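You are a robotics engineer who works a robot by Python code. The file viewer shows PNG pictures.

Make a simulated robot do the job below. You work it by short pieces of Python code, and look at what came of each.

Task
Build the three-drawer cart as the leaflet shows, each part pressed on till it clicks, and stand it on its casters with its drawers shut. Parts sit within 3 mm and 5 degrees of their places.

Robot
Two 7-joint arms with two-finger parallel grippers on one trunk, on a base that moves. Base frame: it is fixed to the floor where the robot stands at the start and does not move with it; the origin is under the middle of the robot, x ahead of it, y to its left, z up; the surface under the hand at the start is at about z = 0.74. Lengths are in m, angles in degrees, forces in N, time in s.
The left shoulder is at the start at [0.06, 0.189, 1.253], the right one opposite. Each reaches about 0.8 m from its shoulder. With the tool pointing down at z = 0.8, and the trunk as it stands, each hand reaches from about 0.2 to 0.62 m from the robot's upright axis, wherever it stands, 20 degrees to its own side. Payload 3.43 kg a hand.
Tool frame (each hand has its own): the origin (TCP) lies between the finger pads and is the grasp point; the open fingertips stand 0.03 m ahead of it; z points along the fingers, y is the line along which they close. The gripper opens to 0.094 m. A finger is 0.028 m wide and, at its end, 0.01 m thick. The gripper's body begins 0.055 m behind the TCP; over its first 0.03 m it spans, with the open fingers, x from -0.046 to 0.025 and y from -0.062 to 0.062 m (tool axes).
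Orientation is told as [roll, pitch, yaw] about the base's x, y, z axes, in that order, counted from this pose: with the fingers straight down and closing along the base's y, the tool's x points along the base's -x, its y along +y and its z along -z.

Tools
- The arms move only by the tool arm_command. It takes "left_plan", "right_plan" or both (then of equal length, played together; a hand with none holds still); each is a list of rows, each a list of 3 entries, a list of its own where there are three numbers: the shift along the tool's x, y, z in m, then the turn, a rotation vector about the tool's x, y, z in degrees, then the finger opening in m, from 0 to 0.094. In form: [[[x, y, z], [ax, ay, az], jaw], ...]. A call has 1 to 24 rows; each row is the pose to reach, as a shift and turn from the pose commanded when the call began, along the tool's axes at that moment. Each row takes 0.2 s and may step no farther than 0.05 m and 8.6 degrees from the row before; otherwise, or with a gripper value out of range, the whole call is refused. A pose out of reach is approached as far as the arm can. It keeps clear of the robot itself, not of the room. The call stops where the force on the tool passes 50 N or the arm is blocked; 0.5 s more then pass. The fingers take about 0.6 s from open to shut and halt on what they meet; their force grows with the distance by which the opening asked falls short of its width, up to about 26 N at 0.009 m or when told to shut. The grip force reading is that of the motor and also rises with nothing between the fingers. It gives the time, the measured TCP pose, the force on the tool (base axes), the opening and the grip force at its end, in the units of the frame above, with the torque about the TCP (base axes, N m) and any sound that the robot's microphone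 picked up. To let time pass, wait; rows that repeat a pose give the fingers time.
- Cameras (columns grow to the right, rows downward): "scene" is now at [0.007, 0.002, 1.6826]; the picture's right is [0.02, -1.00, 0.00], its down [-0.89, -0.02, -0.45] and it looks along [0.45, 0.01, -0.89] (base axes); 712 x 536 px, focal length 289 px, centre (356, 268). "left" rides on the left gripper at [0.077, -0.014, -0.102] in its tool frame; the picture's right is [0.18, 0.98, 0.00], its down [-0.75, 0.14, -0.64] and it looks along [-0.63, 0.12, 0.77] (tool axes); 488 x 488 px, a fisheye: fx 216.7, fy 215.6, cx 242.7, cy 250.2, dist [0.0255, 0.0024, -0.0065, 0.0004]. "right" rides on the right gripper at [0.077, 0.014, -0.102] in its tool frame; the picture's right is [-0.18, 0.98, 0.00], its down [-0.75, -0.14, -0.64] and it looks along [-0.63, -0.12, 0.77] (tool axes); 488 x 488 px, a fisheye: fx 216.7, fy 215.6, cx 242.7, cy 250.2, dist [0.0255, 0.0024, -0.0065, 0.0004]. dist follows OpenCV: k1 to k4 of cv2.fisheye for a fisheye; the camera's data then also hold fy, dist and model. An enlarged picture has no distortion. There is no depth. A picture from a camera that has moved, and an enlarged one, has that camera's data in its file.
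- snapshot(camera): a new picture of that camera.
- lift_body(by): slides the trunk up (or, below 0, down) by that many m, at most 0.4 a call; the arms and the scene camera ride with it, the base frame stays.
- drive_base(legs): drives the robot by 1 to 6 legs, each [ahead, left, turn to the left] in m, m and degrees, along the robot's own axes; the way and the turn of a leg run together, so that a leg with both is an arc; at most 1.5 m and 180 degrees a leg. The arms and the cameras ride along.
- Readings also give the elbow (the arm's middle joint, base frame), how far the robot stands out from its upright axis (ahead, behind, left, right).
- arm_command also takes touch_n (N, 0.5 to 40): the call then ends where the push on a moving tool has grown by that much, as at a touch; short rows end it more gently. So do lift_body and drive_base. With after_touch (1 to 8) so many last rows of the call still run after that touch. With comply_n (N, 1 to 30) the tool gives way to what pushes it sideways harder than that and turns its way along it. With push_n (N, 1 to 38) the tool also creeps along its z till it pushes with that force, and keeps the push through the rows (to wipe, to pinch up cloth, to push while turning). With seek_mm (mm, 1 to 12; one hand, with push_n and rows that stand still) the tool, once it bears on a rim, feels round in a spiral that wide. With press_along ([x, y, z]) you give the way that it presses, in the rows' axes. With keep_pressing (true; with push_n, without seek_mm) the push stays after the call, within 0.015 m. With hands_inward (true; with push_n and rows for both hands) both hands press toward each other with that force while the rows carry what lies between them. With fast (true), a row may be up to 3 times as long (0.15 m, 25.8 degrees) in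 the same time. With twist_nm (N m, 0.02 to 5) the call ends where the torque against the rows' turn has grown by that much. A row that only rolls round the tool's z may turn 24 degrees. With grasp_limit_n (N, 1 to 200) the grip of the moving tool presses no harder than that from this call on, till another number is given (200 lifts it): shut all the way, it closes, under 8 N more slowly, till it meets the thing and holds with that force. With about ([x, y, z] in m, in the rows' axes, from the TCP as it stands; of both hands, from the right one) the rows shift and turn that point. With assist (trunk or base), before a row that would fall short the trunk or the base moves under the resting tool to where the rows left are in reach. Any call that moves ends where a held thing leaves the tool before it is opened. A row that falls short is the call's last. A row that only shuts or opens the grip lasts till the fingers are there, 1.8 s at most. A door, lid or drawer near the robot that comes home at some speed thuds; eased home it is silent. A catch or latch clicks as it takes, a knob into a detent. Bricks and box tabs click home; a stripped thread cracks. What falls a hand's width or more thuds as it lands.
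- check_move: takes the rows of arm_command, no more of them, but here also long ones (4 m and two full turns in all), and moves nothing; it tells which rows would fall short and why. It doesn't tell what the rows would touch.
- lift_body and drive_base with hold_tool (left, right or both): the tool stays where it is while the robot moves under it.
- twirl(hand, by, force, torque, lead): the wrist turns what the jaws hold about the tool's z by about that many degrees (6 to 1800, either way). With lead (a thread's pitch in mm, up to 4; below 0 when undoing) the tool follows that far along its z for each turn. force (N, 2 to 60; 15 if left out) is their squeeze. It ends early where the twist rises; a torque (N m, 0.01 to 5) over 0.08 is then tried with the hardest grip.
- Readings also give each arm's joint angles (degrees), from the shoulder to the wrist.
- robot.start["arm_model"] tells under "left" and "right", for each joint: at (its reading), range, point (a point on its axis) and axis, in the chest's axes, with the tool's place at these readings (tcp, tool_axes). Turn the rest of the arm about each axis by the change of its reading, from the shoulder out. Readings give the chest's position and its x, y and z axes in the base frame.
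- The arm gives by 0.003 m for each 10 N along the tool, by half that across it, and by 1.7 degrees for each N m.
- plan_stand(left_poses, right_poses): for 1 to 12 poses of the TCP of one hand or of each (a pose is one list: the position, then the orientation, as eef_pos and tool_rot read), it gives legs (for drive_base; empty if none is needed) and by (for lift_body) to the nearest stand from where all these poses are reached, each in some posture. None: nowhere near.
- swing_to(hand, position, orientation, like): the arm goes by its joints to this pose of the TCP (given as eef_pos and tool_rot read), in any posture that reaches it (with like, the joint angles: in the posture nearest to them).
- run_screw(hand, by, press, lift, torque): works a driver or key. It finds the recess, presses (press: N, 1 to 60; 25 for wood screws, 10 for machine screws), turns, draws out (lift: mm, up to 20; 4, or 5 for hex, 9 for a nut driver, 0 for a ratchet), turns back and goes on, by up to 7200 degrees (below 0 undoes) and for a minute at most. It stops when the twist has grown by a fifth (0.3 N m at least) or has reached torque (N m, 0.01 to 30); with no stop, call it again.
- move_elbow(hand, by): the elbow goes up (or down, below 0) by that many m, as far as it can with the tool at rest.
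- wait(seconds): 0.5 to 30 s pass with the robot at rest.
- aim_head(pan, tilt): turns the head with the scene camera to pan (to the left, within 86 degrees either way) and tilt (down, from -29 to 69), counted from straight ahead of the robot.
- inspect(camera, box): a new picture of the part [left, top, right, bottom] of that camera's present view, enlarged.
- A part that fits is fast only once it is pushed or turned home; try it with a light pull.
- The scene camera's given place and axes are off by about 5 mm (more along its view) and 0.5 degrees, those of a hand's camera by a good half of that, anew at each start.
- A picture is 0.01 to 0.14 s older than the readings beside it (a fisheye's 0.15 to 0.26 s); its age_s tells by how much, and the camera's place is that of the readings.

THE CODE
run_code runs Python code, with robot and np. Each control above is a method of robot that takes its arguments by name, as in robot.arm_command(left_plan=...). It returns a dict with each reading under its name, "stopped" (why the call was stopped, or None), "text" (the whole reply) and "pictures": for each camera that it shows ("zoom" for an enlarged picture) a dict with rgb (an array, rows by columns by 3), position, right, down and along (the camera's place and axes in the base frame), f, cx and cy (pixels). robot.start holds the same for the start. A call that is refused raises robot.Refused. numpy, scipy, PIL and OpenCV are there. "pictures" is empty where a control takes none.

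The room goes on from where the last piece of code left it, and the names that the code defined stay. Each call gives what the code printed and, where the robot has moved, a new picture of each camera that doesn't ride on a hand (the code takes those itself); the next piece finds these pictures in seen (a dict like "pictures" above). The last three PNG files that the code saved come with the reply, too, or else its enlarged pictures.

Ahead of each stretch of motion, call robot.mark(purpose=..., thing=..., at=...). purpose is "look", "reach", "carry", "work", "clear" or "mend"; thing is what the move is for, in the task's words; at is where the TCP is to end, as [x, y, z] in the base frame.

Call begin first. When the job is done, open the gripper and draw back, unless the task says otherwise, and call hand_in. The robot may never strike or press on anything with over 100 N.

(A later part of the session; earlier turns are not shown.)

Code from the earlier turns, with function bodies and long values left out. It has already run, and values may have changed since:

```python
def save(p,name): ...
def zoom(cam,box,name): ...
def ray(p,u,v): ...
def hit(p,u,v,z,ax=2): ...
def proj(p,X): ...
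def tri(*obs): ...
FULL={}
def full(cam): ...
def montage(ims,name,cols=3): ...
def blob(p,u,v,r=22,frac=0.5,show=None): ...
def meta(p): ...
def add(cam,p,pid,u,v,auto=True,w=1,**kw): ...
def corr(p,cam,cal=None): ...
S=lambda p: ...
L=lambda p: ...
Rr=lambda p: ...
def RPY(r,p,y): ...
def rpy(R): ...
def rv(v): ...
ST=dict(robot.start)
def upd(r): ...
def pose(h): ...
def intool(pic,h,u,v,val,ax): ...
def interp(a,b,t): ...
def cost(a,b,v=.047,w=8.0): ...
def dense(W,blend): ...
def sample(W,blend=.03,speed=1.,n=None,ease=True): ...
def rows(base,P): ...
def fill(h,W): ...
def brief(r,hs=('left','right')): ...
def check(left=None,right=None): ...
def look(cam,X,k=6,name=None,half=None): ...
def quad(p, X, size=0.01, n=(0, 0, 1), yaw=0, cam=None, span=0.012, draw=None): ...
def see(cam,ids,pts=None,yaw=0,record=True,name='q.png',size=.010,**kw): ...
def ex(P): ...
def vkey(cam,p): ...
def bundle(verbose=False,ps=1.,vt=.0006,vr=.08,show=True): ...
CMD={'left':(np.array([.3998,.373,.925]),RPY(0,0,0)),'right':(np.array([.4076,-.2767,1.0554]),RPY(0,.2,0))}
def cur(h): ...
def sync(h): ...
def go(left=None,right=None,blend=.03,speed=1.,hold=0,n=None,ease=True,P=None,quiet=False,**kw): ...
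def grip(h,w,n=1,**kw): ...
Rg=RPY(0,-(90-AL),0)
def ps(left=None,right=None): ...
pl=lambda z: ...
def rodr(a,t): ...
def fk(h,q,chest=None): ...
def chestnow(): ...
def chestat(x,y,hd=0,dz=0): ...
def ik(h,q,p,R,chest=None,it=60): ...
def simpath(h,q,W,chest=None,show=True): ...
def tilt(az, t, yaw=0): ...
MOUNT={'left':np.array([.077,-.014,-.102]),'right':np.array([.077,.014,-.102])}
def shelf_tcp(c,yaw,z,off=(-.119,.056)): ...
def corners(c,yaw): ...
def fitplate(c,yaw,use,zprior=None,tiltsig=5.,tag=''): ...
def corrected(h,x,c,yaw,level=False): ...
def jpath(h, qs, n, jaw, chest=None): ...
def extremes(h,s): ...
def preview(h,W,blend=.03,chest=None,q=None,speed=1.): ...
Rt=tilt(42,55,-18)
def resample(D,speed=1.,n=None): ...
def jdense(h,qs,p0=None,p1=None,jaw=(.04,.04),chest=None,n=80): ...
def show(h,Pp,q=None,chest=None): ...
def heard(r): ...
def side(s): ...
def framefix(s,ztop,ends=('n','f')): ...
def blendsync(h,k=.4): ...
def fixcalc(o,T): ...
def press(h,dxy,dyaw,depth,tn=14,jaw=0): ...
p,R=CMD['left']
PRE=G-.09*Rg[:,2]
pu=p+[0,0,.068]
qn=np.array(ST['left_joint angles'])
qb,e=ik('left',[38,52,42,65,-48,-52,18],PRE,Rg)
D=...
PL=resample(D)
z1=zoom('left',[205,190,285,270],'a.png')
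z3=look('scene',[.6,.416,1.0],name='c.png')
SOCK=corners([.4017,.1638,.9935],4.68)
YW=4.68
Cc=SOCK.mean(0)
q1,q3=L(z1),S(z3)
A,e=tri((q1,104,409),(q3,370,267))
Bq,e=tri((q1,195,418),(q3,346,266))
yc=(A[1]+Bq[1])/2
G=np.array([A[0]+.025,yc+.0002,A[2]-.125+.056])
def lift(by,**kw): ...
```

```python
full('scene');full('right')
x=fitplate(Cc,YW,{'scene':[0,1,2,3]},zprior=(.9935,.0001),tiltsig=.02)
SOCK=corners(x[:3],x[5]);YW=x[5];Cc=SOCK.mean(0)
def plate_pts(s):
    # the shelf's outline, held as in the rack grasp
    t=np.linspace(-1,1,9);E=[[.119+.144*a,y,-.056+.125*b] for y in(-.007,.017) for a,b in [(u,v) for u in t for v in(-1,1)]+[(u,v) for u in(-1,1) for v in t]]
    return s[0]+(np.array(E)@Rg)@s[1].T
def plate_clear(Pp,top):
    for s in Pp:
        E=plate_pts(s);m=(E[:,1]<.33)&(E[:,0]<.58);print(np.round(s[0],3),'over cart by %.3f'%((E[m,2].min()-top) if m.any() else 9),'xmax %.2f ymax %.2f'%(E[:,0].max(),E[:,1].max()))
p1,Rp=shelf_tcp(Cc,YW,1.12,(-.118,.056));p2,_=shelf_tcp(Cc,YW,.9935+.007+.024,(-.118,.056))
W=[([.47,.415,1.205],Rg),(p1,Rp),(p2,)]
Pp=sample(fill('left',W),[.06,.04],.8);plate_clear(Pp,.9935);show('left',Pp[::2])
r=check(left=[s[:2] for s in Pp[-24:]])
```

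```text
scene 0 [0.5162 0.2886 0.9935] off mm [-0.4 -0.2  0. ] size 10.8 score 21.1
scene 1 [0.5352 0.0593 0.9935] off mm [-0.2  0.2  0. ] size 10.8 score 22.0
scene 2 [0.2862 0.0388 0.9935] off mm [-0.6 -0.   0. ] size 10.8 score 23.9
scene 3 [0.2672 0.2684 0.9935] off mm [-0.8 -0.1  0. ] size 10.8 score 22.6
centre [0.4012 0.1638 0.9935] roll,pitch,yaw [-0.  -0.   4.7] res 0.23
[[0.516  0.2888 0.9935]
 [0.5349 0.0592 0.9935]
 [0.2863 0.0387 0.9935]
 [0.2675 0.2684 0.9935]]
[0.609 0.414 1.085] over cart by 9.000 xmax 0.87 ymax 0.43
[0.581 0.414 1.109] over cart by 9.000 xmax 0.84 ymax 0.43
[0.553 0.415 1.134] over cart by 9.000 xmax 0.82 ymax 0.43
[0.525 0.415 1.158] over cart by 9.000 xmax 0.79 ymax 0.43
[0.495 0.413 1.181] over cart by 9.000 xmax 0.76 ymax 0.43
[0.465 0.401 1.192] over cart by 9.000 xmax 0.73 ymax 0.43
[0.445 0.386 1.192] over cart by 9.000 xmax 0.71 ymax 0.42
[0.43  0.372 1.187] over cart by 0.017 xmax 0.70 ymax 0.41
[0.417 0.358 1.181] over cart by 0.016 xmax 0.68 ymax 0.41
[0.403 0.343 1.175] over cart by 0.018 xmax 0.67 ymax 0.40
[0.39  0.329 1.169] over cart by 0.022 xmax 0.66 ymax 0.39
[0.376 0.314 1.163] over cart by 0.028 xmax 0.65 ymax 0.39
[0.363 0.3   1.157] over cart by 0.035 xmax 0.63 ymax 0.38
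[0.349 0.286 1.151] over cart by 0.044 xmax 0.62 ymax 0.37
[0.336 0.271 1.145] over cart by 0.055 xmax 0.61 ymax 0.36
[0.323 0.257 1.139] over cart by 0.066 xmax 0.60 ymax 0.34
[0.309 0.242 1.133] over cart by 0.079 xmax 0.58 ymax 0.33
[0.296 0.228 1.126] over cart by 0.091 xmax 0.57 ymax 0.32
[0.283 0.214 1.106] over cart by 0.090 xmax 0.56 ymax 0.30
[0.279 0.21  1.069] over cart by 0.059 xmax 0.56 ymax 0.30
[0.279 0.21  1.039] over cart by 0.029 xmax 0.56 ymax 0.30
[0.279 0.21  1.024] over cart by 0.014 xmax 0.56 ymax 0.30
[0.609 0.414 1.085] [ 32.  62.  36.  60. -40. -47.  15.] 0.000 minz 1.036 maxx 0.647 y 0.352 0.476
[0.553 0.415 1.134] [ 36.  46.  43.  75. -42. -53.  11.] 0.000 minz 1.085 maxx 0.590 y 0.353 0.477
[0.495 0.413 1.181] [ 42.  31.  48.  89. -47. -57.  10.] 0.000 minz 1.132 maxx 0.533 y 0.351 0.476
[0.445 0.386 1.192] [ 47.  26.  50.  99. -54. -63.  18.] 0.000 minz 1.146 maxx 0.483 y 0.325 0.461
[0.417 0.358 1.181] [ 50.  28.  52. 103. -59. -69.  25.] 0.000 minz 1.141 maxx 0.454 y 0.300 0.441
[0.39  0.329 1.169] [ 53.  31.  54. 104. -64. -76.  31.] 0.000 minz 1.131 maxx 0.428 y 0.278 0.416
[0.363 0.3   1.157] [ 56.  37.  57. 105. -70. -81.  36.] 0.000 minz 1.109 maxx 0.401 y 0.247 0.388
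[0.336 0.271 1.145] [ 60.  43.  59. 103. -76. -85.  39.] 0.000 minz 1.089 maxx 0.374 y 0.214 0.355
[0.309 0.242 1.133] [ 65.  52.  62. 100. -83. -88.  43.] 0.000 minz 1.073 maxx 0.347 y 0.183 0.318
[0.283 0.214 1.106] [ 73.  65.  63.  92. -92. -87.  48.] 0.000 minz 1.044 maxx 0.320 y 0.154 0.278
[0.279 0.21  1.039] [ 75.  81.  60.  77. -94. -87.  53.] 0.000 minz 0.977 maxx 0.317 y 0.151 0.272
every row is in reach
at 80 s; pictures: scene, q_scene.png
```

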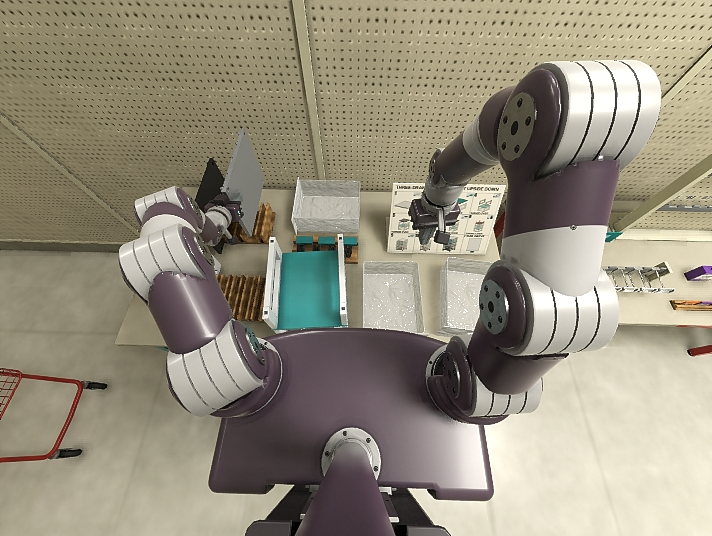

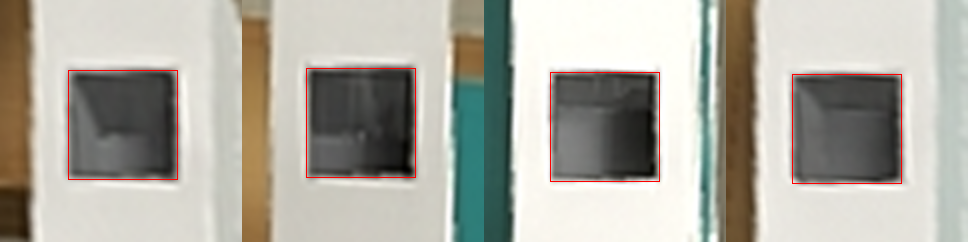

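```python
p1,Rp=shelf_tcp(Cc,YW+.4,1.125,(-.118,.056));p2,_=shelf_tcp(Cc,YW+.4,.9935+.007+.024,(-.118,.056))
W=[([.47,.415,1.228],Rg),(p1,Rp),(p2,)]
r=go(left=W,blend=[.06,.04],speed=.85,hold=2)
full('scene');full('right')
x=fitplate([Cc[0],Cc[1],1.031],YW,{'scene':[0,1,2,3],'right':[1,2]},tiltsig=.5);print(SOCK)
```

```text
t 84.5 stopped: None
  left [0.2783, 0.209, 1.0247] [-89.7, -0.3, 70.0] F [0.3, 0.3, -1.8] T [0.09, 0.29, 0.01] w 0.0181 g 26.3 q [74.9, 84.2, 58.3, 74.4, -93.8, -86.9, 52.9]
  | left_mean force: [0.28, 0.17, -3.53]
  | right_mean force: [0.14, 0.23, 0.09]
  | left joints allow a turn about the tool's z of: [240.0, -120.0]
  read-cmd left [-0.4 -0.1  0.2  0.4  0.2 -0.1]
scene 0 [0.5139 0.2874 1.031 ] off mm [-2.1 -1.4  0. ] size 10.8 score 18.5
scene 1 [0.531  0.0576 1.031 ] off mm [-3.9 -1.5  0. ] size 10.8 score 18.8
scene 2 [0.283  0.0379 1.031 ] off mm [-3.3 -0.9  0. ] size 10.8 score 21.2
scene 3 [0.2653 0.2682 1.031 ] off mm [-2.2 -0.2  0. ] size 11.2 score 19.9
right 1 [0.5303 0.0562 1.031 ] off mm [-4.6 -3.   0. ] size 10.8 score 15.7
right 2 [0.2822 0.0376 1.031 ] off mm [-4.1 -1.1  0. ] size 10.8 score 18.0
centre [0.398  0.1624 1.0315] roll,pitch,yaw [0.5  0.26 4.51] res 0.48
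[[0.5132 0.287  1.032 ]
 [0.5313 0.0574 1.0299]
 [0.2827 0.0378 1.0311]
 [0.2646 0.2674 1.0331]]
[[0.516  0.2888 0.9935]
 [0.5349 0.0592 0.9935]
 [0.2863 0.0387 0.9935]
 [0.2675 0.2684 0.9935]]
at 85 s; pictures: scene, q_scene.png, q_right.png
```

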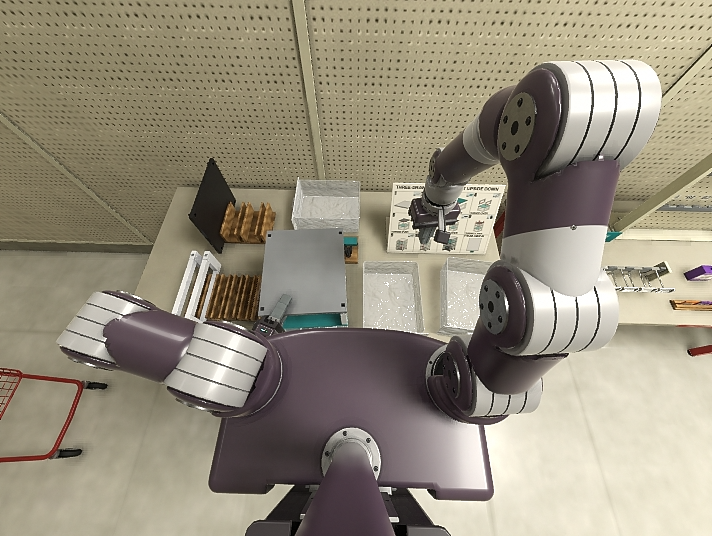

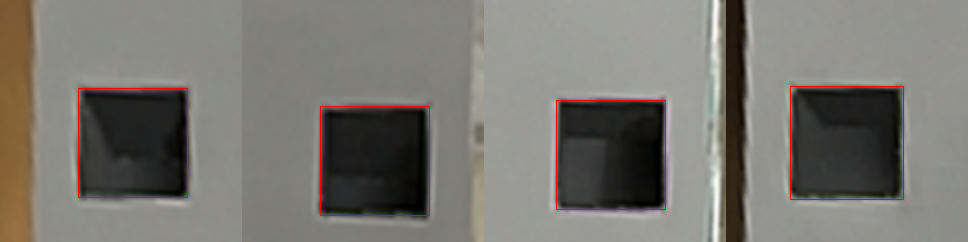

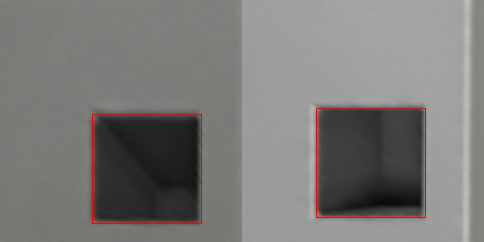

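```python
p,R=corrected('left',x,Cc,YW);print(p,CMD['left'][0])
robot.mark(purpose='work',thing='grey shelf',at=[float(p[0]),float(p[1]),1.001])
dz=[-.004,-.008,-.011,-.013,-.015,-.017,-.019,-.021,-.023,-.024]
r=go(P={'left':[(p+[0,0,d],R,0) for d in dz]},touch_n=8)
full('scene');full('right')
x2=fitplate([Cc[0],Cc[1],1.008],YW,{'scene':[0,1,2,3],'right':[1,2]},tiltsig=.5)
```

```text
[0.2817 0.21   1.0245] [0.2787 0.2091 1.0245]
t 87.0 stopped: None
  left [0.2823, 0.21, 1.0007] [-90.3, 0.0, 70.1] F [-2.5, 0.4, -1.5] T [0.12, 0.26, 0.05] w 0.0181 g 26.1 q [72.4, 90.3, 55.6, 68.8, -92.1, -89.0, 55.2]
  | left joints allow a turn about the tool's z of: [240.0, -120.0]
  read-cmd left [ 0.6 -0.   0.2 -0.1 -0.3 -0.2]
scene 0 [0.518  0.2889 1.008 ] off mm [2.  0.2 0. ] size 10.8 score 18.7
scene 1 [0.5365 0.0593 1.008 ] off mm [1.6 0.1 0. ] size 10.8 score 17.7
scene 2 [0.2872 0.0384 1.008 ] off mm [ 0.8 -0.3  0. ] size 10.8 score 19.7
scene 3 [0.2685 0.2686 1.008 ] off mm [1.  0.3 0. ] size 11.2 score 18.9
right 1 [0.5354 0.0582 1.008 ] off mm [ 0.5 -1.   0. ] size 10.8 score 15.7
right 2 [0.2866 0.0378 1.008 ] off mm [ 0.3 -1.   0. ] size 10.8 score 18.3
centre [0.4019 0.1634 1.0087] roll,pitch,yaw [ 0.42 -0.13  4.69] res 0.52
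[[0.5168 0.2884 1.0098]
 [0.5356 0.0588 1.0081]
 [0.2871 0.0384 1.0076]
 [0.2682 0.268  1.0092]]
at 87 s; pictures: scene, q_scene.png, q_right.png
```

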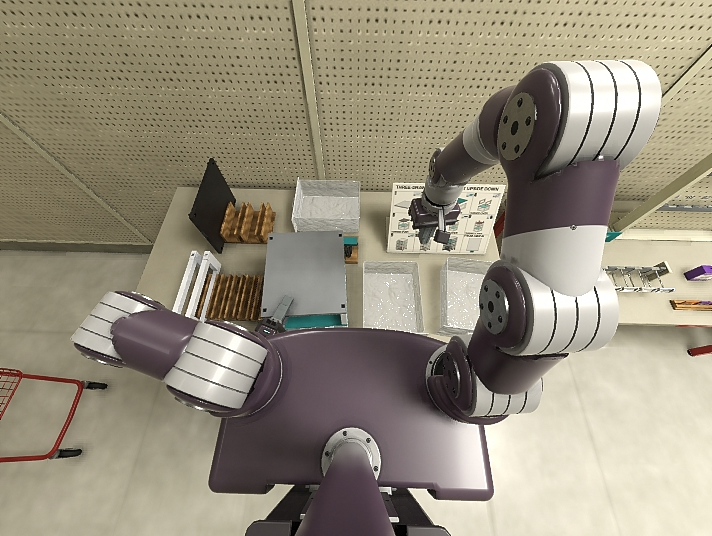

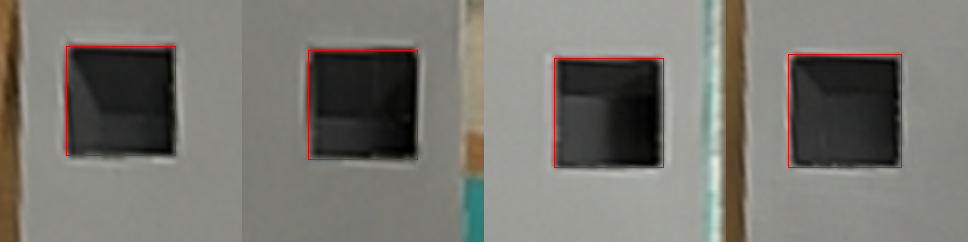

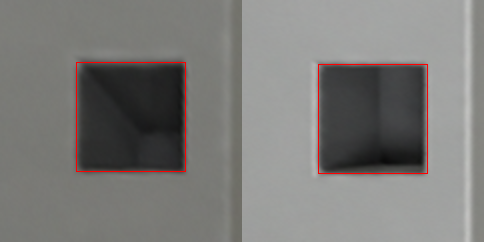

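```python
p,R=CMD['left'];qn=np.array(ST['left_joint angles'])
pr=p-.085*R[:,2];pu=pr+[.003,.056,.055];Ru=interp((pr,R,0),(pr,Rt,0),.17)[1]
qa,e=ik('left',qn,pr,R);q1,e=ik('left',[103,55,62,86,-115,-63,46],pu,Ru)
F4=np.array([.4018,.5746,.855]);TOP=(F4+[0,0,.142],RPY(0,0,0));qb,e=ik('left',[48,70,20,55,0,35,-48],*TOP);print(np.round(qa),np.round(q1),np.round(qb),e)
D=dense([(p,R,.04),(pr,R,.04),(pu,Ru,.04)],.015)+jdense('left',[q1,[66,30,54,97,-45,-42,-17],[50,38,38,84,0,-6,-50],qb],(pu,Ru),TOP,(.04,.035))[1:]
PL=resample(D);print(len(PL));show('left',PL)
WR=[([.40,.0,1.17],RPY(0,0,12)),([Cc[0],Cc[1],1.10],RPY(0,0,15),0),([Cc[0],Cc[1],1.051],)]
rc=check(left=[s[:2] for s in PL[:24]]);rc=check(right=WR)
```

```text
[ 113.   89.   51.   69. -129.  -70.   67.] [ 103.   59.   61.   83. -116.  -64.   49.] [ 48.  78.  14.  46.  -0.  41. -48.] 2.9298090573371e-05
23
[0.258 0.219 1.   ] [  87.   90.   55.   69. -104.  -81.   57.] 0.000 minz 0.939 maxx 0.296 y 0.158 0.280
[0.215 0.234 1.001] [ 108.   89.   52.   69. -124.  -71.   65.] 0.000 minz 0.939 maxx 0.252 y 0.174 0.296
[0.203 0.255 1.017] [ 109.   80.   54.   74. -124.  -68.   61.] 0.000 minz 0.957 maxx 0.241 y 0.196 0.325
[0.204 0.274 1.035] [ 106.   71.   56.   80. -120.  -66.   55.] 0.000 minz 0.979 maxx 0.243 y 0.215 0.350
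[0.205 0.293 1.054] [ 103.   62.   58.   85. -116.  -64.   49.] 0.000 minz 1.001 maxx 0.245 y 0.235 0.374
[0.214 0.313 1.062] [ 100.   56.   59.   87. -110.  -64.   43.] 0.000 minz 1.014 maxx 0.254 y 0.256 0.398
[0.223 0.333 1.067] [  96.   51.   61.   88. -104.  -63.   37.] 0.000 minz 1.024 maxx 0.264 y 0.276 0.420
[0.232 0.352 1.071] [ 92.  46.  62.  89. -98. -62.  31.] 0.000 minz 1.028 maxx 0.274 y 0.297 0.439
[0.242 0.371 1.074] [ 89.  41.  63.  90. -92. -61.  26.] 0.000 minz 1.031 maxx 0.283 y 0.317 0.457
[0.251 0.39  1.078] [ 85.  37.  64.  90. -87. -59.  21.] 0.000 minz 1.035 maxx 0.292 y 0.331 0.473
[0.26  0.408 1.081] [ 82.  33.  65.  90. -81. -56.  16.] 0.000 minz 1.040 maxx 0.301 y 0.345 0.487
[0.269 0.427 1.084] [ 79.  30.  66.  90. -75. -53.  10.] 0.000 minz 1.045 maxx 0.310 y 0.361 0.500
[0.277 0.445 1.087] [ 75.  26.  67.  89. -68. -50.   5.] 0.000 minz 1.051 maxx 0.318 y 0.376 0.511
[0.286 0.463 1.09 ] [ 71.  23.  69.  87. -62. -45.  -1.] 0.000 minz 1.054 maxx 0.325 y 0.392 0.521
[0.294 0.479 1.09 ] [ 67.  20.  70.  85. -54. -40.  -7.] 0.000 minz 1.051 maxx 0.331 y 0.407 0.529
[0.301 0.494 1.087] [ 63.  18.  72.  82. -45. -33. -14.] 0.000 minz 1.045 maxx 0.336 y 0.417 0.540
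[0.31  0.514 1.087] [ 59.  17.  74.  77. -34. -25. -22.] 0.000 minz 1.042 maxx 0.342 y 0.434 0.556
[0.33  0.537 1.09 ] [ 54.  17.  75.  67. -20. -11. -33.] 0.000 minz 1.044 maxx 0.358 y 0.456 0.577
[0.369 0.556 1.099] [ 50.  33.  50.  72. -21.   0. -29.] 0.000 minz 1.054 maxx 0.401 y 0.478 0.599
[0.392 0.571 1.082] [ 49.  53.  21.  78.  -0.  11. -50.] 0.000 minz 1.039 maxx 0.427 y 0.497 0.620
[0.402 0.577 1.046] [ 49.  65.  16.  66.  -0.  24. -49.] 0.000 minz 1.007 maxx 0.443 y 0.508 0.633
[0.404 0.577 1.014] [ 48.  75.  11.  56.  -0.  35. -49.] 0.000 minz 0.977 maxx 0.448 y 0.512 0.637
[0.402 0.575 0.997] [ 48.  81.   9.  51.  -0.  40. -48.] 0.000 minz 0.962 maxx 0.448 y 0.513 0.637
every row is in reach
every row is in reach
at 87 s; pictures: scene
```

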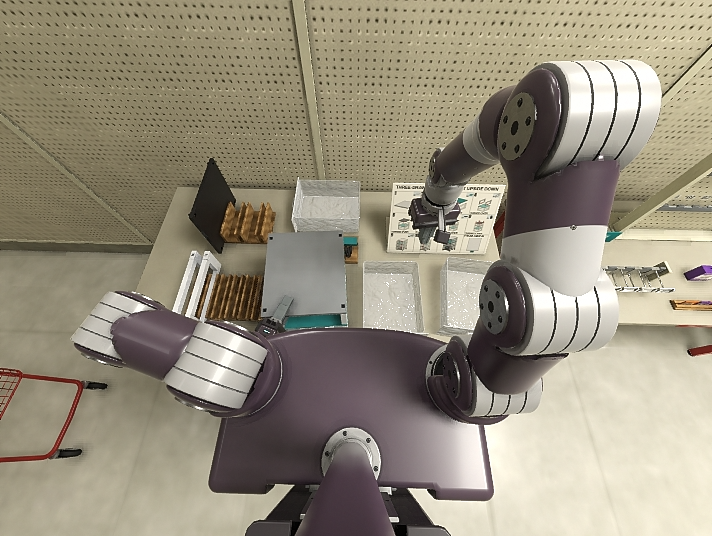

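```python
PR=sample(fill('right',WR),.04,n=len(PL))
robot.mark(purpose='clear',thing='grey shelf',at=pr.tolist())
r=grip('left',.04,quiet=True);print(heard(r))
robot.mark(purpose='reach',thing='grey shelf (right hand) and fifth side frame (left hand)',at=[float(Cc[0]),float(Cc[1]),1.051])
r=go(P={'left':PL,'right':PR});assert not r['stopped']
blendsync('left',.6);blendsync('right')
robot.mark(purpose='work',thing='grey shelf',at=[float(Cc[0]),float(Cc[1]),1.037])
p,R=CMD['right']
r=go(P={'right':[(np.r_[p[:2],z],R,0) for z in (1.047,1.043,1.040,1.037,1.035,1.033,1.031,1.029,1.027,1.027)]},touch_n=30)
```

```text
[]
t 94.4 stopped: None
  left [0.4021, 0.5733, 1.0] [0.3, -0.2, 0.0] F [0.2, -0.2, -0.1] T [0.0, 0.0, -0.04] w 0.0351 g 0.0 q [48.2, 75.3, 18.7, 46.2, -0.1, 39.5, -48.2]
  right [0.3991, 0.1629, 1.051] [-0.1, 0.0, 15.1] F [-0.3, 0.6, -0.6] T [0.03, -0.01, -0.02] w 0.0 g 19.2 q [-46.1, 64.3, 14.4, 67.6, -0.1, 33.7, 30.9]
  | left joints allow a turn about the tool's z of: [120.0, -220.0]
  | right joints allow a turn about the tool's z of: [140.0, -200.0]
  read-cmd left [ 0.3 -1.3  3.   0.3 -0.2  0. ]
  read-cmd right [-2.1 -0.9  0.  -0.1 -0.   0.1]
t 96.5 stopped: None
  right [0.3992, 0.1634, 1.0369] [0.0, 0.0, 15.3] F [-3.6, -3.7, 18.9] T [-0.11, 0.15, 0.04] w 0.0 g 19.3 q [-46.0, 67.5, 14.0, 64.8, 0.0, 33.6, 30.7]
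  | right joints allow a turn about the tool's z of: [140.0, -200.0]
  | heard: snap
  read-cmd right [-1.2 -0.   9.9  0.   0.   0.3]
at 97 s; pictures: scene
```

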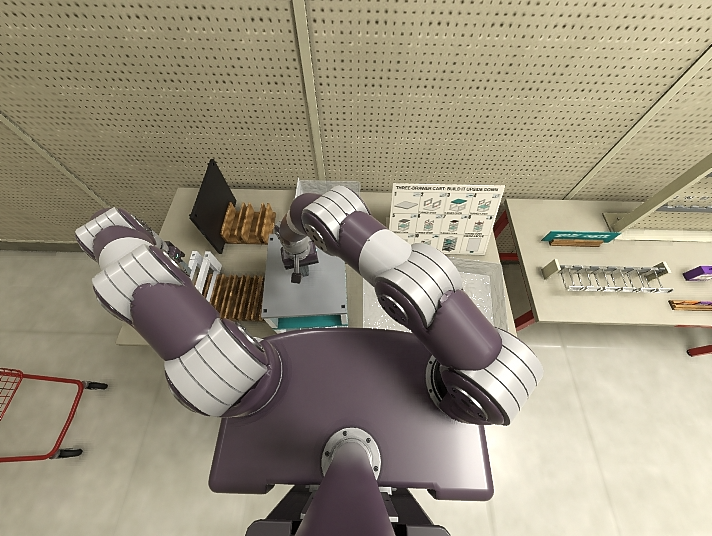

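```python
robot.mark(purpose='clear',thing='grey shelf',at=[.40,-.17,1.27])
r=go(right=[([.40,.163,1.09],),([.40,-.17,1.27],RPY(0,0,10))],left=[(F4+[0,0,.142],RPY(0,0,0))],blend=.03)
full('left');z=look('left',[.2775,.5746,.864],half=22);print(quad(z,[.2775,.5746,.864],cam='left')[1:]);print('tcp by camera',FULL['left']['position']-pose('left')[1]@MOUNT['left'])
assert abs(r['left_eef_pos'][1]-F4[1])<.004
robot.mark(purpose='reach',thing='fifth side frame',at=F4.tolist())
r=lift(-.142)
full('scene');full('right')
x=fitplate([Cc[0],Cc[1],1.007],YW,{'scene':[0,1,2,3]},zprior=(1.007,.0001),tiltsig=.02)
```

```text
t 99.1 stopped: None
  left [0.4027, 0.5746, 0.9952] [0.0, 0.1, 0.0] F [0.7, 1.4, -0.2] T [0.01, 0.01, -0.01] w 0.0351 g 0.1 q [48.4, 77.1, 17.6, 44.5, 0.0, 40.6, -48.4]
  right [0.3996, -0.1689, 1.2707] [0.5, -0.2, 10.3] F [0.5, -0.6, -0.3] T [0.01, -0.01, 0.02] w 0.0 g 18.8 q [-2.8, 11.8, 19.4, 111.3, 0.9, 37.2, -8.2]
  | left joints allow a turn about the tool's z of: [120.0, -220.0]
  | right joints allow a turn about the tool's z of: [180.0, -160.0]
  read-cmd left [ 0.9  0.  -1.8  0.   0.1  0. ]
  read-cmd right [-0.4  1.1  0.7  0.5 -0.1  0.3]
(array([0.2757, 0.576 , 0.864 ]), np.float64(0.010800000000000028), np.float32(19.047121))
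tcp by camera [0.4013 0.5738 0.9963]
t 101.9 stopped: None
  left [0.4025, 0.5741, 0.8554] [0.0, 0.1, 0.0] F [-0.2, -0.2, 0.6] T [-0.01, 0.01, 0.01] w 0.0351 g 0.0 q [48.5, 77.3, 16.8, 45.3, 0.0, 40.4, -48.5]
  right [0.3988, -0.1694, 1.1288] [0.3, -0.3, 10.3] F [-0.3, 0.2, -0.3] T [0.02, -0.02, -0.01] w 0.0 g 19.3 q [-2.9, 11.8, 19.6, 111.1, 0.5, 37.3, -7.9]
trunk [-0.825, 0.165] [array([ 0.7, -0.5,  0.4]), array([-1.2,  0.6,  0.8])]
scene 0 [0.5182 0.2892 1.007 ] off mm [2.2 0.4 0. ] size 10.8 score 19.0
scene 1 [0.5371 0.0593 1.007 ] off mm [2.2 0.2 0. ] size 10.8 score 19.0
scene 2 [0.2875 0.0388 1.007 ] off mm [1.2 0.1 0. ] size 10.8 score 20.2
scene 3 [0.2686 0.2689 1.007 ] off mm [1.2 0.5 0. ] size 11.2 score 19.8
centre [0.4028 0.164  1.007 ] roll,pitch,yaw [ 0.   -0.01  4.67] res 0.43
[[0.5177 0.289  1.0071]
 [0.5364 0.0594 1.0071]
 [0.2879 0.039  1.007 ]
 [0.2691 0.2687 1.007 ]]
at 102 s; pictures: scene, q_scene.png
```

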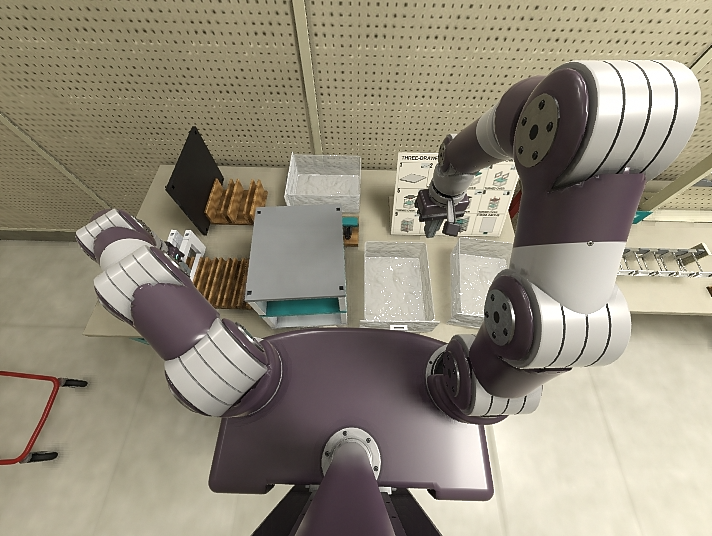

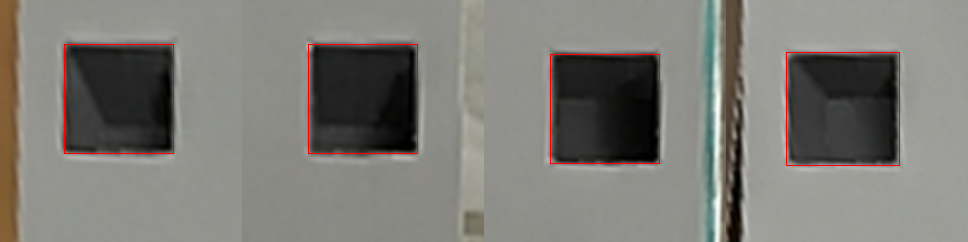

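```python
SOCK=corners(x[:3],x[5]);YW=x[5];Cc=SOCK.mean(0)
t=side('R');R=RPY(0,0,YW)
W=[([.4018,.5746,.925],),([.402,.38,1.15],),([t[0],t[1]+.03,1.15],R),([t[0],t[1],1.131],)]
rc=check(left=W);assert 'every row' in rc['text']
r=grip('left',0);GZ=r['left_eef_pos'][2]
robot.mark(purpose='carry',thing='fifth side frame',at=[float(t[0]),float(t[1]),1.11])
r=go(left=W,blend=.03,hold=2)
full('scene');full('right')
zt=.864+(ST['left_eef_pos'][2]-GZ)
o,T=framefix('R',zt,('n',))
b=see('right',['n','f'],pts=T,yaw=YW,record=False,name='q_right.png')
z2=look('right',SOCK[1]+[0,0,.01],half=22);z3=look('right',SOCK[2]+[0,0,.01],half=22);montage([z2,z3],'a.png')
```

```text
every row is in reach
t 102.4 stopped: None
  left [0.4027, 0.5739, 0.855] [-0.1, 0.1, 0.0] F [0.8, -0.4, 0.2] T [-0.02, 0.0, 0.01] w 0.022 g 25.9 q [48.5, 77.4, 16.8, 45.2, 0.1, 40.5, -48.5]
  | left_mean force: [-0.08, 0.31, -0.29]
  | right_mean force: [-0.02, -0.03, -0.07]
  | left joints allow a turn about the tool's z of: [120.0, -220.0]
  read-cmd left [ 0.9 -0.7  0.  -0.1  0.1  0. ]
t 107.4 stopped: None
  left [0.411, 0.0489, 1.1296] [-0.2, -0.1, 4.4] F [0.6, 0.5, -0.9] T [-0.01, 0.02, 0.0] w 0.022 g 26.1 q [-21.7, 12.9, 27.5, 96.2, 0.1, 43.2, 26.1]
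  | left_mean force: [0.02, -0.37, -0.94]
  | right_mean force: [-0.01, -0.28, 0.07]
  | left joints allow a turn about the tool's z of: [190.0, -140.0]
  read-cmd left [-1.1 -0.3 -1.4 -0.2 -0.1 -0.3]
scene n [0.2887 0.0385 1.1386] off mm [ 0.8 -0.5  0. ] size 10.8 score 23.2
right n [0.2888 0.0353 1.1386] off mm [ 0.9 -3.7  0. ] size 10.0 score 3.0
right f [0.5433 0.0639 1.1386] off mm [6.9 4.6 0. ] size 8.8 score 10.0
at 107 s; pictures: scene, q_scene.png, q_right.png, a.png
```

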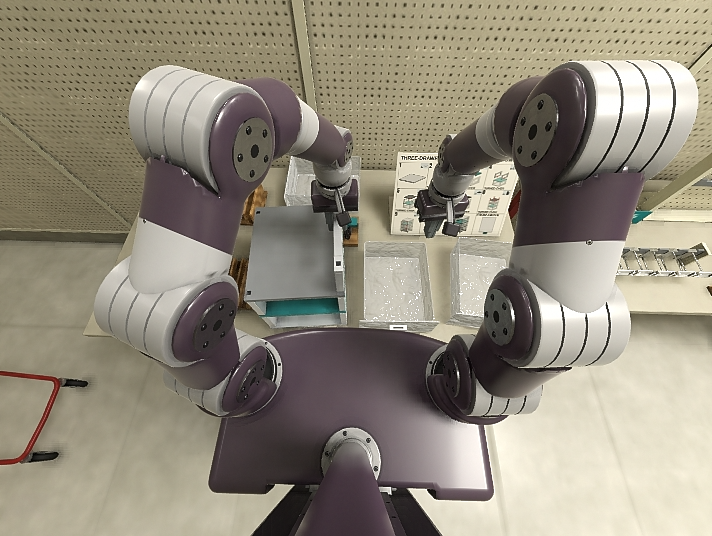

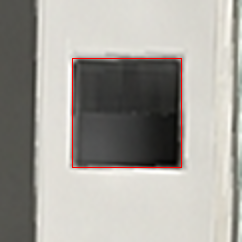

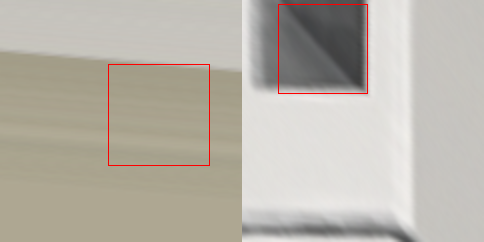

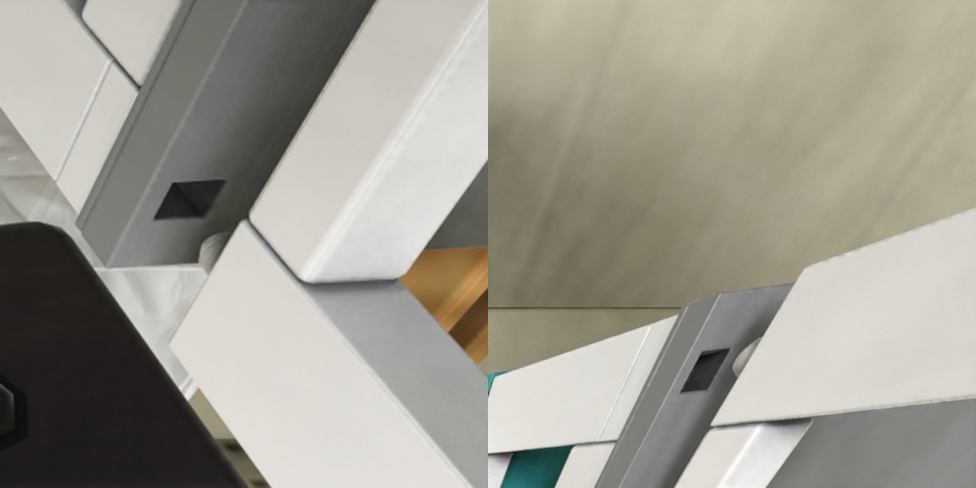

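```python
s1=quad(z2,SOCK[1],cam='right',yaw=YW)[1];s2=quad(z3,SOCK[2],cam='right',yaw=YW)[1];print(s1-SOCK[1],s2-SOCK[2])
nrm=rv([0,0,YW])@np.array([0,.009,0])
for z in(1.026,1.028,1.030):
    f=(hit(Rr(z2),244,219,z)+hit(Rr(z2),170,346,z))/2+nrm;n=(hit(Rr(z3),804-488,268,z)+hit(Rr(z3),711-488,427,z))/2+nrm
    print(z,'far',np.round((f-s1)*1000,1),'near',np.round((n-s2)*1000,1))
```

```text
[ 0.0006 -0.0002  0.    ] [ 0.     -0.0002  0.    ]
1.026 far [ 4.4  3.7 19. ] near [-1.7  4.7 19. ]
1.028 far [ 2.2  1.5 21. ] near [-1.3  2.7 21. ]
1.03 far [ 0.  -0.8 23. ] near [-1.   0.7 23. ]
at 107 s; pictures: none, as the robot has not moved
```

```python
robot.mark(purpose='work',thing='fifth side frame',at=[.412,.05,1.109])
r=press('left',[.0007,.0003],.25,.0225)
```

```text
t 110.4 stopped: stopped in row 12 (left hand): the force on the tool changed by as much as was asked; the commanded pose now lies on the row's line, as far along as the tool got
  left [0.4135, 0.0505, 1.1084] [-0.4, 0.0, 5.0] F [-0.2, 1.7, 0.0] T [-0.07, -0.01, 0.03] w 0.022 g 26.3 q [-21.4, 14.9, 29.0, 95.9, 0.4, 39.9, 26.2]
  | left joints allow a turn about the tool's z of: [190.0, -140.0]
  | heard: snap
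  | stopped in row 12 (left hand): the force on the tool changed by as much as was asked; the commanded pose now lies on the row's line, as far along as the tool got
  read-cmd left [0. 0. 0. 0. 0. 0.]
at 110 s; pictures: scene
```

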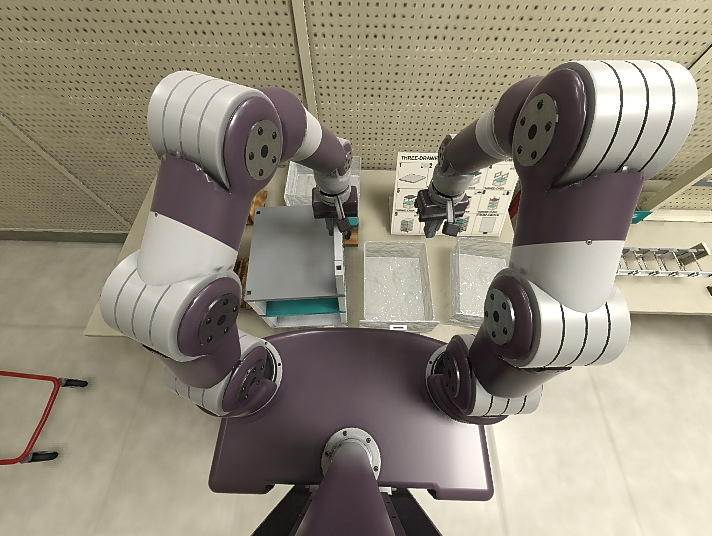

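```python
F5=np.array([.4018,.6250,.856])
W=[([.413,.0505,1.168],),([.407,.20,1.16],),([.402,.42,1.08],),(F5+[0,0,.085],RPY(0,0,0),.04),(F5,)]
rc=check(left=W+[(F5+[0,0,.07],),([.40,.39,1.15],),([.393,.279,1.15],RPY(0,0,4.7))])
```

```text
every row is in reach
at 110 s; pictures: scene
```

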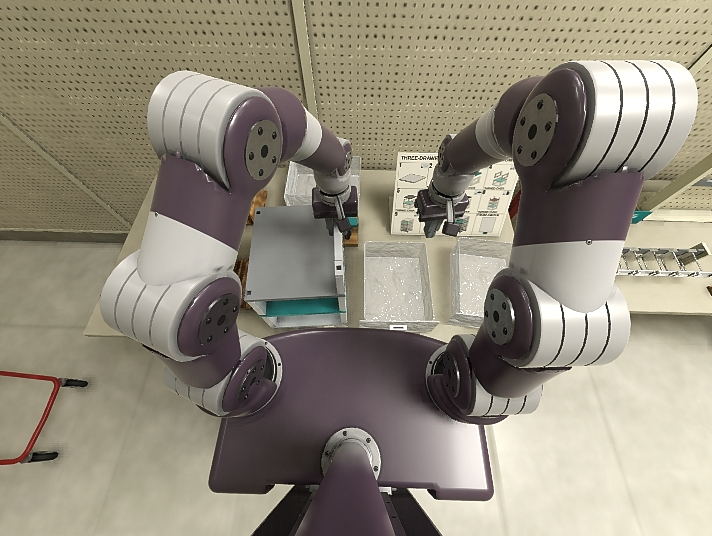

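```python
robot.mark(purpose='clear',thing='fifth side frame',at=[.413,.05,1.168])
r=grip('left',.04,quiet=True)
robot.mark(purpose='reach',thing='sixth side frame',at=F5.tolist())
r=go(left=W,blend=[.02,.05,.05,.03]);blendsync('left')
full('scene');full('left');save(FULL['left'],'a.png')
o=see('scene',['0','3'],pts={'0':SOCK[0],'3':SOCK[3]},yaw=YW,record=False);print(ST['trunk travel left (down, up)'])
```

```text
t 115.1 stopped: None
  left [0.4025, 0.6273, 0.853] [-0.4, 0.2, -0.1] F [-0.5, 0.9, -0.2] T [-0.03, -0.02, -0.02] w 0.0397 g 0.0 q [52.0, 98.1, -3.0, 29.1, 0.2, 55.9, -52.1]
  | left joints allow a turn about the tool's z of: [120.0, -220.0]
  read-cmd left [ 0.7  2.3 -3.  -0.4  0.2 -0.1]
scene 0 [0.5179 0.2888 1.007 ] off mm [ 0.2 -0.2  0. ] size 10.8 score 18.7
scene 3 [0.2685 0.2682 1.007 ] off mm [-0.6 -0.4  0. ] size 10.8 score 19.5
[-0.828, 0.162]
at 115 s; pictures: scene, a.png, q.png
```

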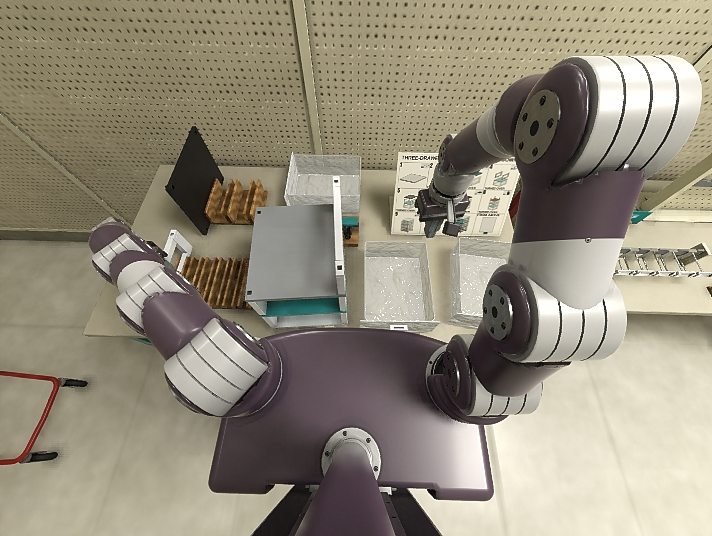

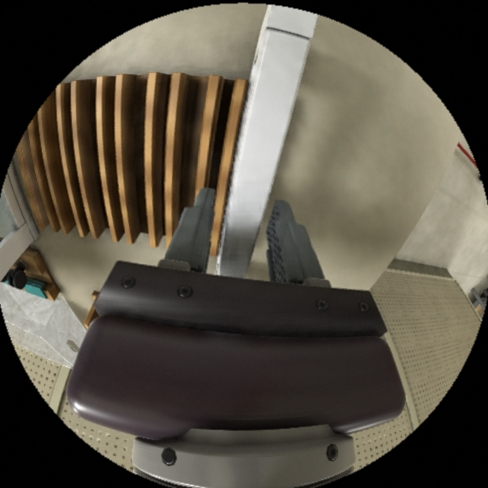

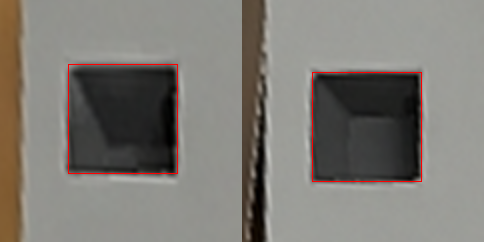

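```python
SOCK[0]=o['0'][2];SOCK[3]=o['3'][2];YW=np.degrees(np.arctan2(*(SOCK[0]-SOCK[3])[1::-1]));print(YW)
t=side('L');R=RPY(0,0,YW)
r=grip('left',0);GZ=r['left_eef_pos'][2]
robot.mark(purpose='carry',thing='sixth side frame',at=[float(t[0]),float(t[1]),1.11])
r=go(left=[(CMD['left'][0]+[0,0,.07],),([.398,.38,1.15],),([t[0],t[1]+.02,1.15],R),([t[0],t[1],1.131],)],blend=[.02,.03,.03],hold=2)
full('scene');full('right')
zt=.866+(ST['left_eef_pos'][2]-GZ)
o,T=framefix('L',zt);dxy,dyaw=fixcalc(o,T)
z2=look('right',SOCK[0]+[0,0,.01],half=22);z3=look('scene',SOCK[3]+[0,0,.01],half=22);montage([z2,z3],'a.png')
```

```text
4.717873315731331
t 116.4 stopped: None
  left [0.404, 0.626, 0.8525] [-0.3, 0.1, -0.1] F [-0.7, -0.3, -0.6] T [0.01, 0.0, -0.02] w 0.0218 g 25.6 q [51.9, 98.2, -3.9, 30.5, 0.2, 55.4, -52.0]
  | left_mean force: [-0.17, -0.08, 0.61]
  | right_mean force: [-0.25, -0.13, -0.15]
  | left joints allow a turn about the tool's z of: [120.0, -220.0]
  read-cmd left [ 1.9  0.1 -2.3 -0.1  0.  -0.1]
t 119.4 stopped: None
  left [0.393, 0.2796, 1.13] [0.1, -0.2, 4.9] F [0.1, 0.4, -0.9] T [0.01, 0.05, 0.04] w 0.0218 g 25.5 q [15.0, 19.1, 7.4, 117.0, -0.1, 36.3, -10.1]
  | left_mean force: [0.35, -0.1, -1.4]
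  | right_mean force: [-0.29, 0.31, -0.3]
  | left joints allow a turn about the tool's z of: [160.0, -180.0]
  read-cmd left [-0.2  1.1 -1.   0.1 -0.2  0.2]
scene n [0.2677 0.268  1.1435] off mm [-0.8 -0.3  0. ] size 10.8 score 22.6
scene f [0.5177 0.288  1.1435] off mm [-0.1 -0.8  0. ] size 10.8 score 22.3
offset [-0.4572 -0.5394  0.    ] yaw -0.12573385192402906
at 119 s; pictures: scene, q_scene.png, a.png
```

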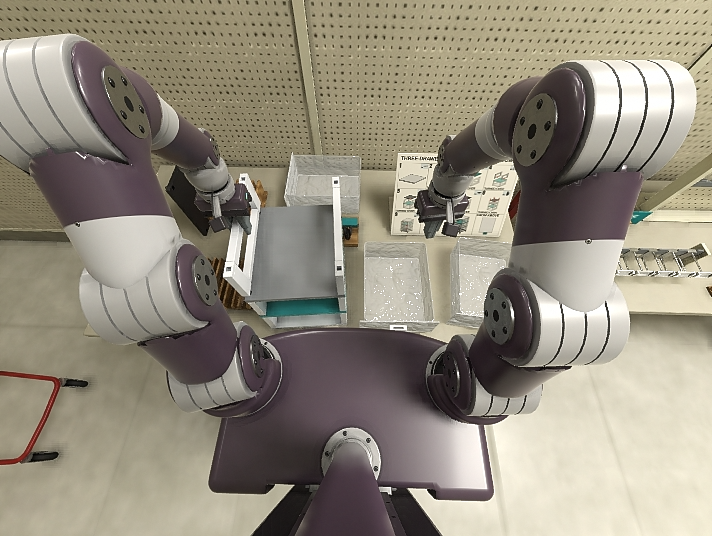

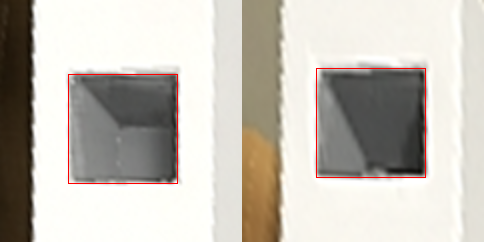

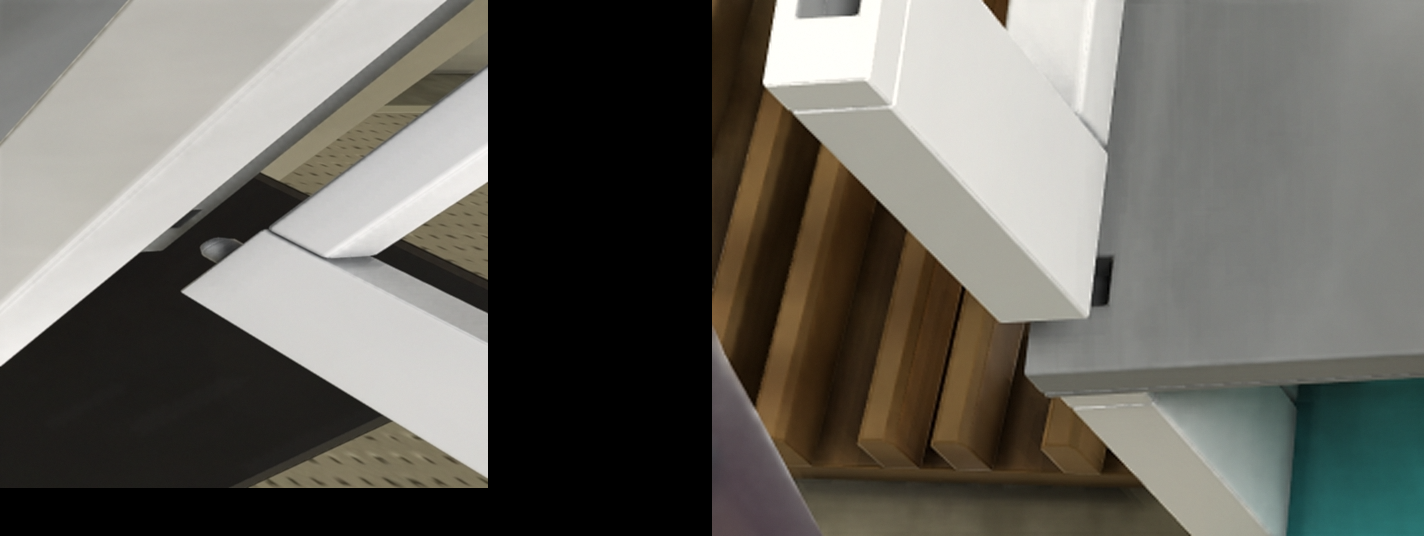

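```python
robot.mark(purpose='work',thing='sixth side frame',at=[.394,.279,1.107])
r=press('left',dxy,dyaw*.5,.0235)
```

```text
t 121.4 stopped: stopped in row 8 (left hand): the force on the tool changed by as much as was asked; the commanded pose now lies on the row's line, as far along as the tool got
  left [0.3936, 0.2771, 1.1176] [0.0, -0.2, 4.9] F [-0.2, 0.0, 2.2] T [0.04, 0.02, -0.02] w 0.0217 g 25.9 q [14.9, 20.3, 8.7, 116.9, 0.0, 33.9, -10.0]
  | left joints allow a turn about the tool's z of: [160.0, -180.0]
  | stopped in row 8 (left hand): the force on the tool changed by as much as was asked; the commanded pose now lies on the row's line, as far along as the tool got
  read-cmd left [0. 0. 0. 0. 0. 0.]
at 121 s; pictures: scene
```

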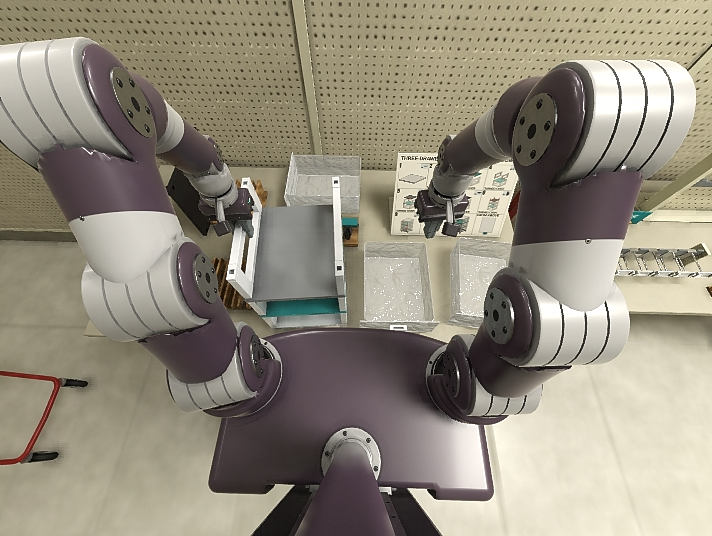

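```python
full('scene');full('right')
zt=1.007+.0105+.1125
o,T=framefix('L',zt);dxy,dyaw=fixcalc(o,T)
z2=look('right',SOCK[0]+[0,0,.01],half=22);z3=look('scene',SOCK[3]+[0,0,.01],half=22);montage([z2,z3],'a.png')
q=S(z3)
```

```text
scene n [0.2683 0.2664 1.13  ] off mm [-0.3 -1.8  0. ] size 10.8 score 22.5
scene f [0.5172 0.2867 1.13  ] off mm [-0.6 -2.1  0. ] size 10.8 score 22.4
offset [-0.4417 -1.9429  0.    ] yaw -0.053221388878848974
at 121 s; pictures: q_scene.png, a.png
```

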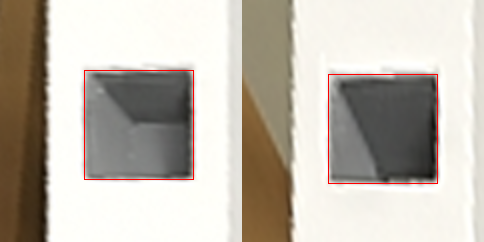

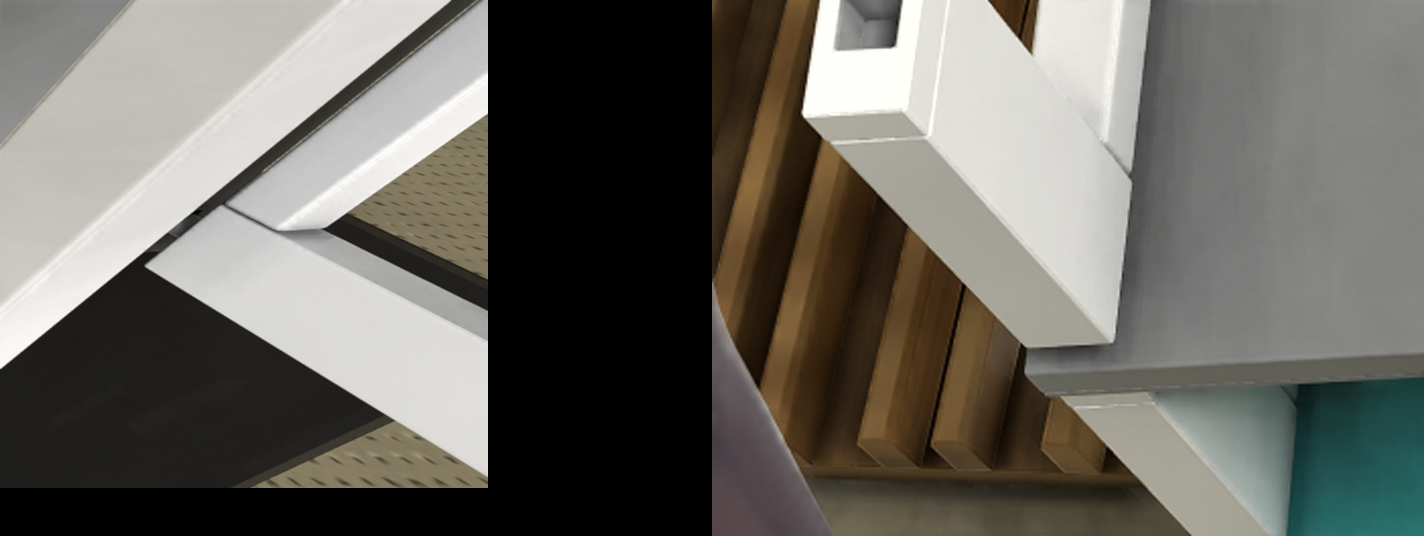

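```python
zb=1.007+.010
a,b,c=hit(q,1030-712,347,zb),hit(q,1114-712,343,zb),hit(q,1132-712,181,zb);print(a,b,c)
e1=rv([0,0,YW])@np.array([1.,0,0]);e2=rv([0,0,YW])@np.array([0,1.,0])
print('peg by corners',(a+b)/2+e1*.0175-SOCK[3],(b+c)/2+e2*.009-SOCK[3])
pc=hit(q,1024-712,375,1.007);print('shelf corner',pc,(pc-SOCK[3])@e1,(pc-SOCK[3])@e2)
```

```text
[0.2504 0.2729 1.017 ] [0.2517 0.2561 1.017 ] [0.2872 0.259  1.017 ]
peg by corners [-0.0001 -0.0023  0.01  ] [ 0.0002 -0.0017  0.01  ]
shelf corner [0.248 0.277 1.007] -0.019746650924693233 0.01041823316872881
at 121 s; pictures: none, as the robot has not moved
```

```python
robot.mark(purpose='mend',thing='sixth side frame',at=[.394,.2795,1.107])
p,R=CMD['left'];p=p+[0,.0023,0]
r=go(P={'left':[(p+[0,0,z],R,0) for z in(.0015,0,-.002,-.004,-.006,-.008,-.010,-.012,-.014,-.016,-.018)]},touch_n=14)
if r['stopped']: CMD['left']=(np.r_[p[:2],r['left_eef_pos'][2]],R)
```

```text
t 124.1 stopped: stopped in row 11 (left hand): the force on the tool changed by as much as was asked; the commanded pose now lies on the row's line, as far along as the tool got
  left [0.3939, 0.2801, 1.1062] [0.4, -0.1, 4.9] F [0.9, -0.7, -0.1] T [0.16, -0.03, 0.07] w 0.0217 g 26.4 q [15.1, 21.5, 9.6, 116.6, -0.5, 32.1, -9.8]
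  | left joints allow a turn about the tool's z of: [160.0, -180.0]
  | heard: snap
  | stopped in row 11 (left hand): the force on the tool changed by as much as was asked; the commanded pose now lies on the row's line, as far along as the tool got
  read-cmd left [0. 0. 0. 0. 0. 0.]
at 124 s; pictures: scene
```

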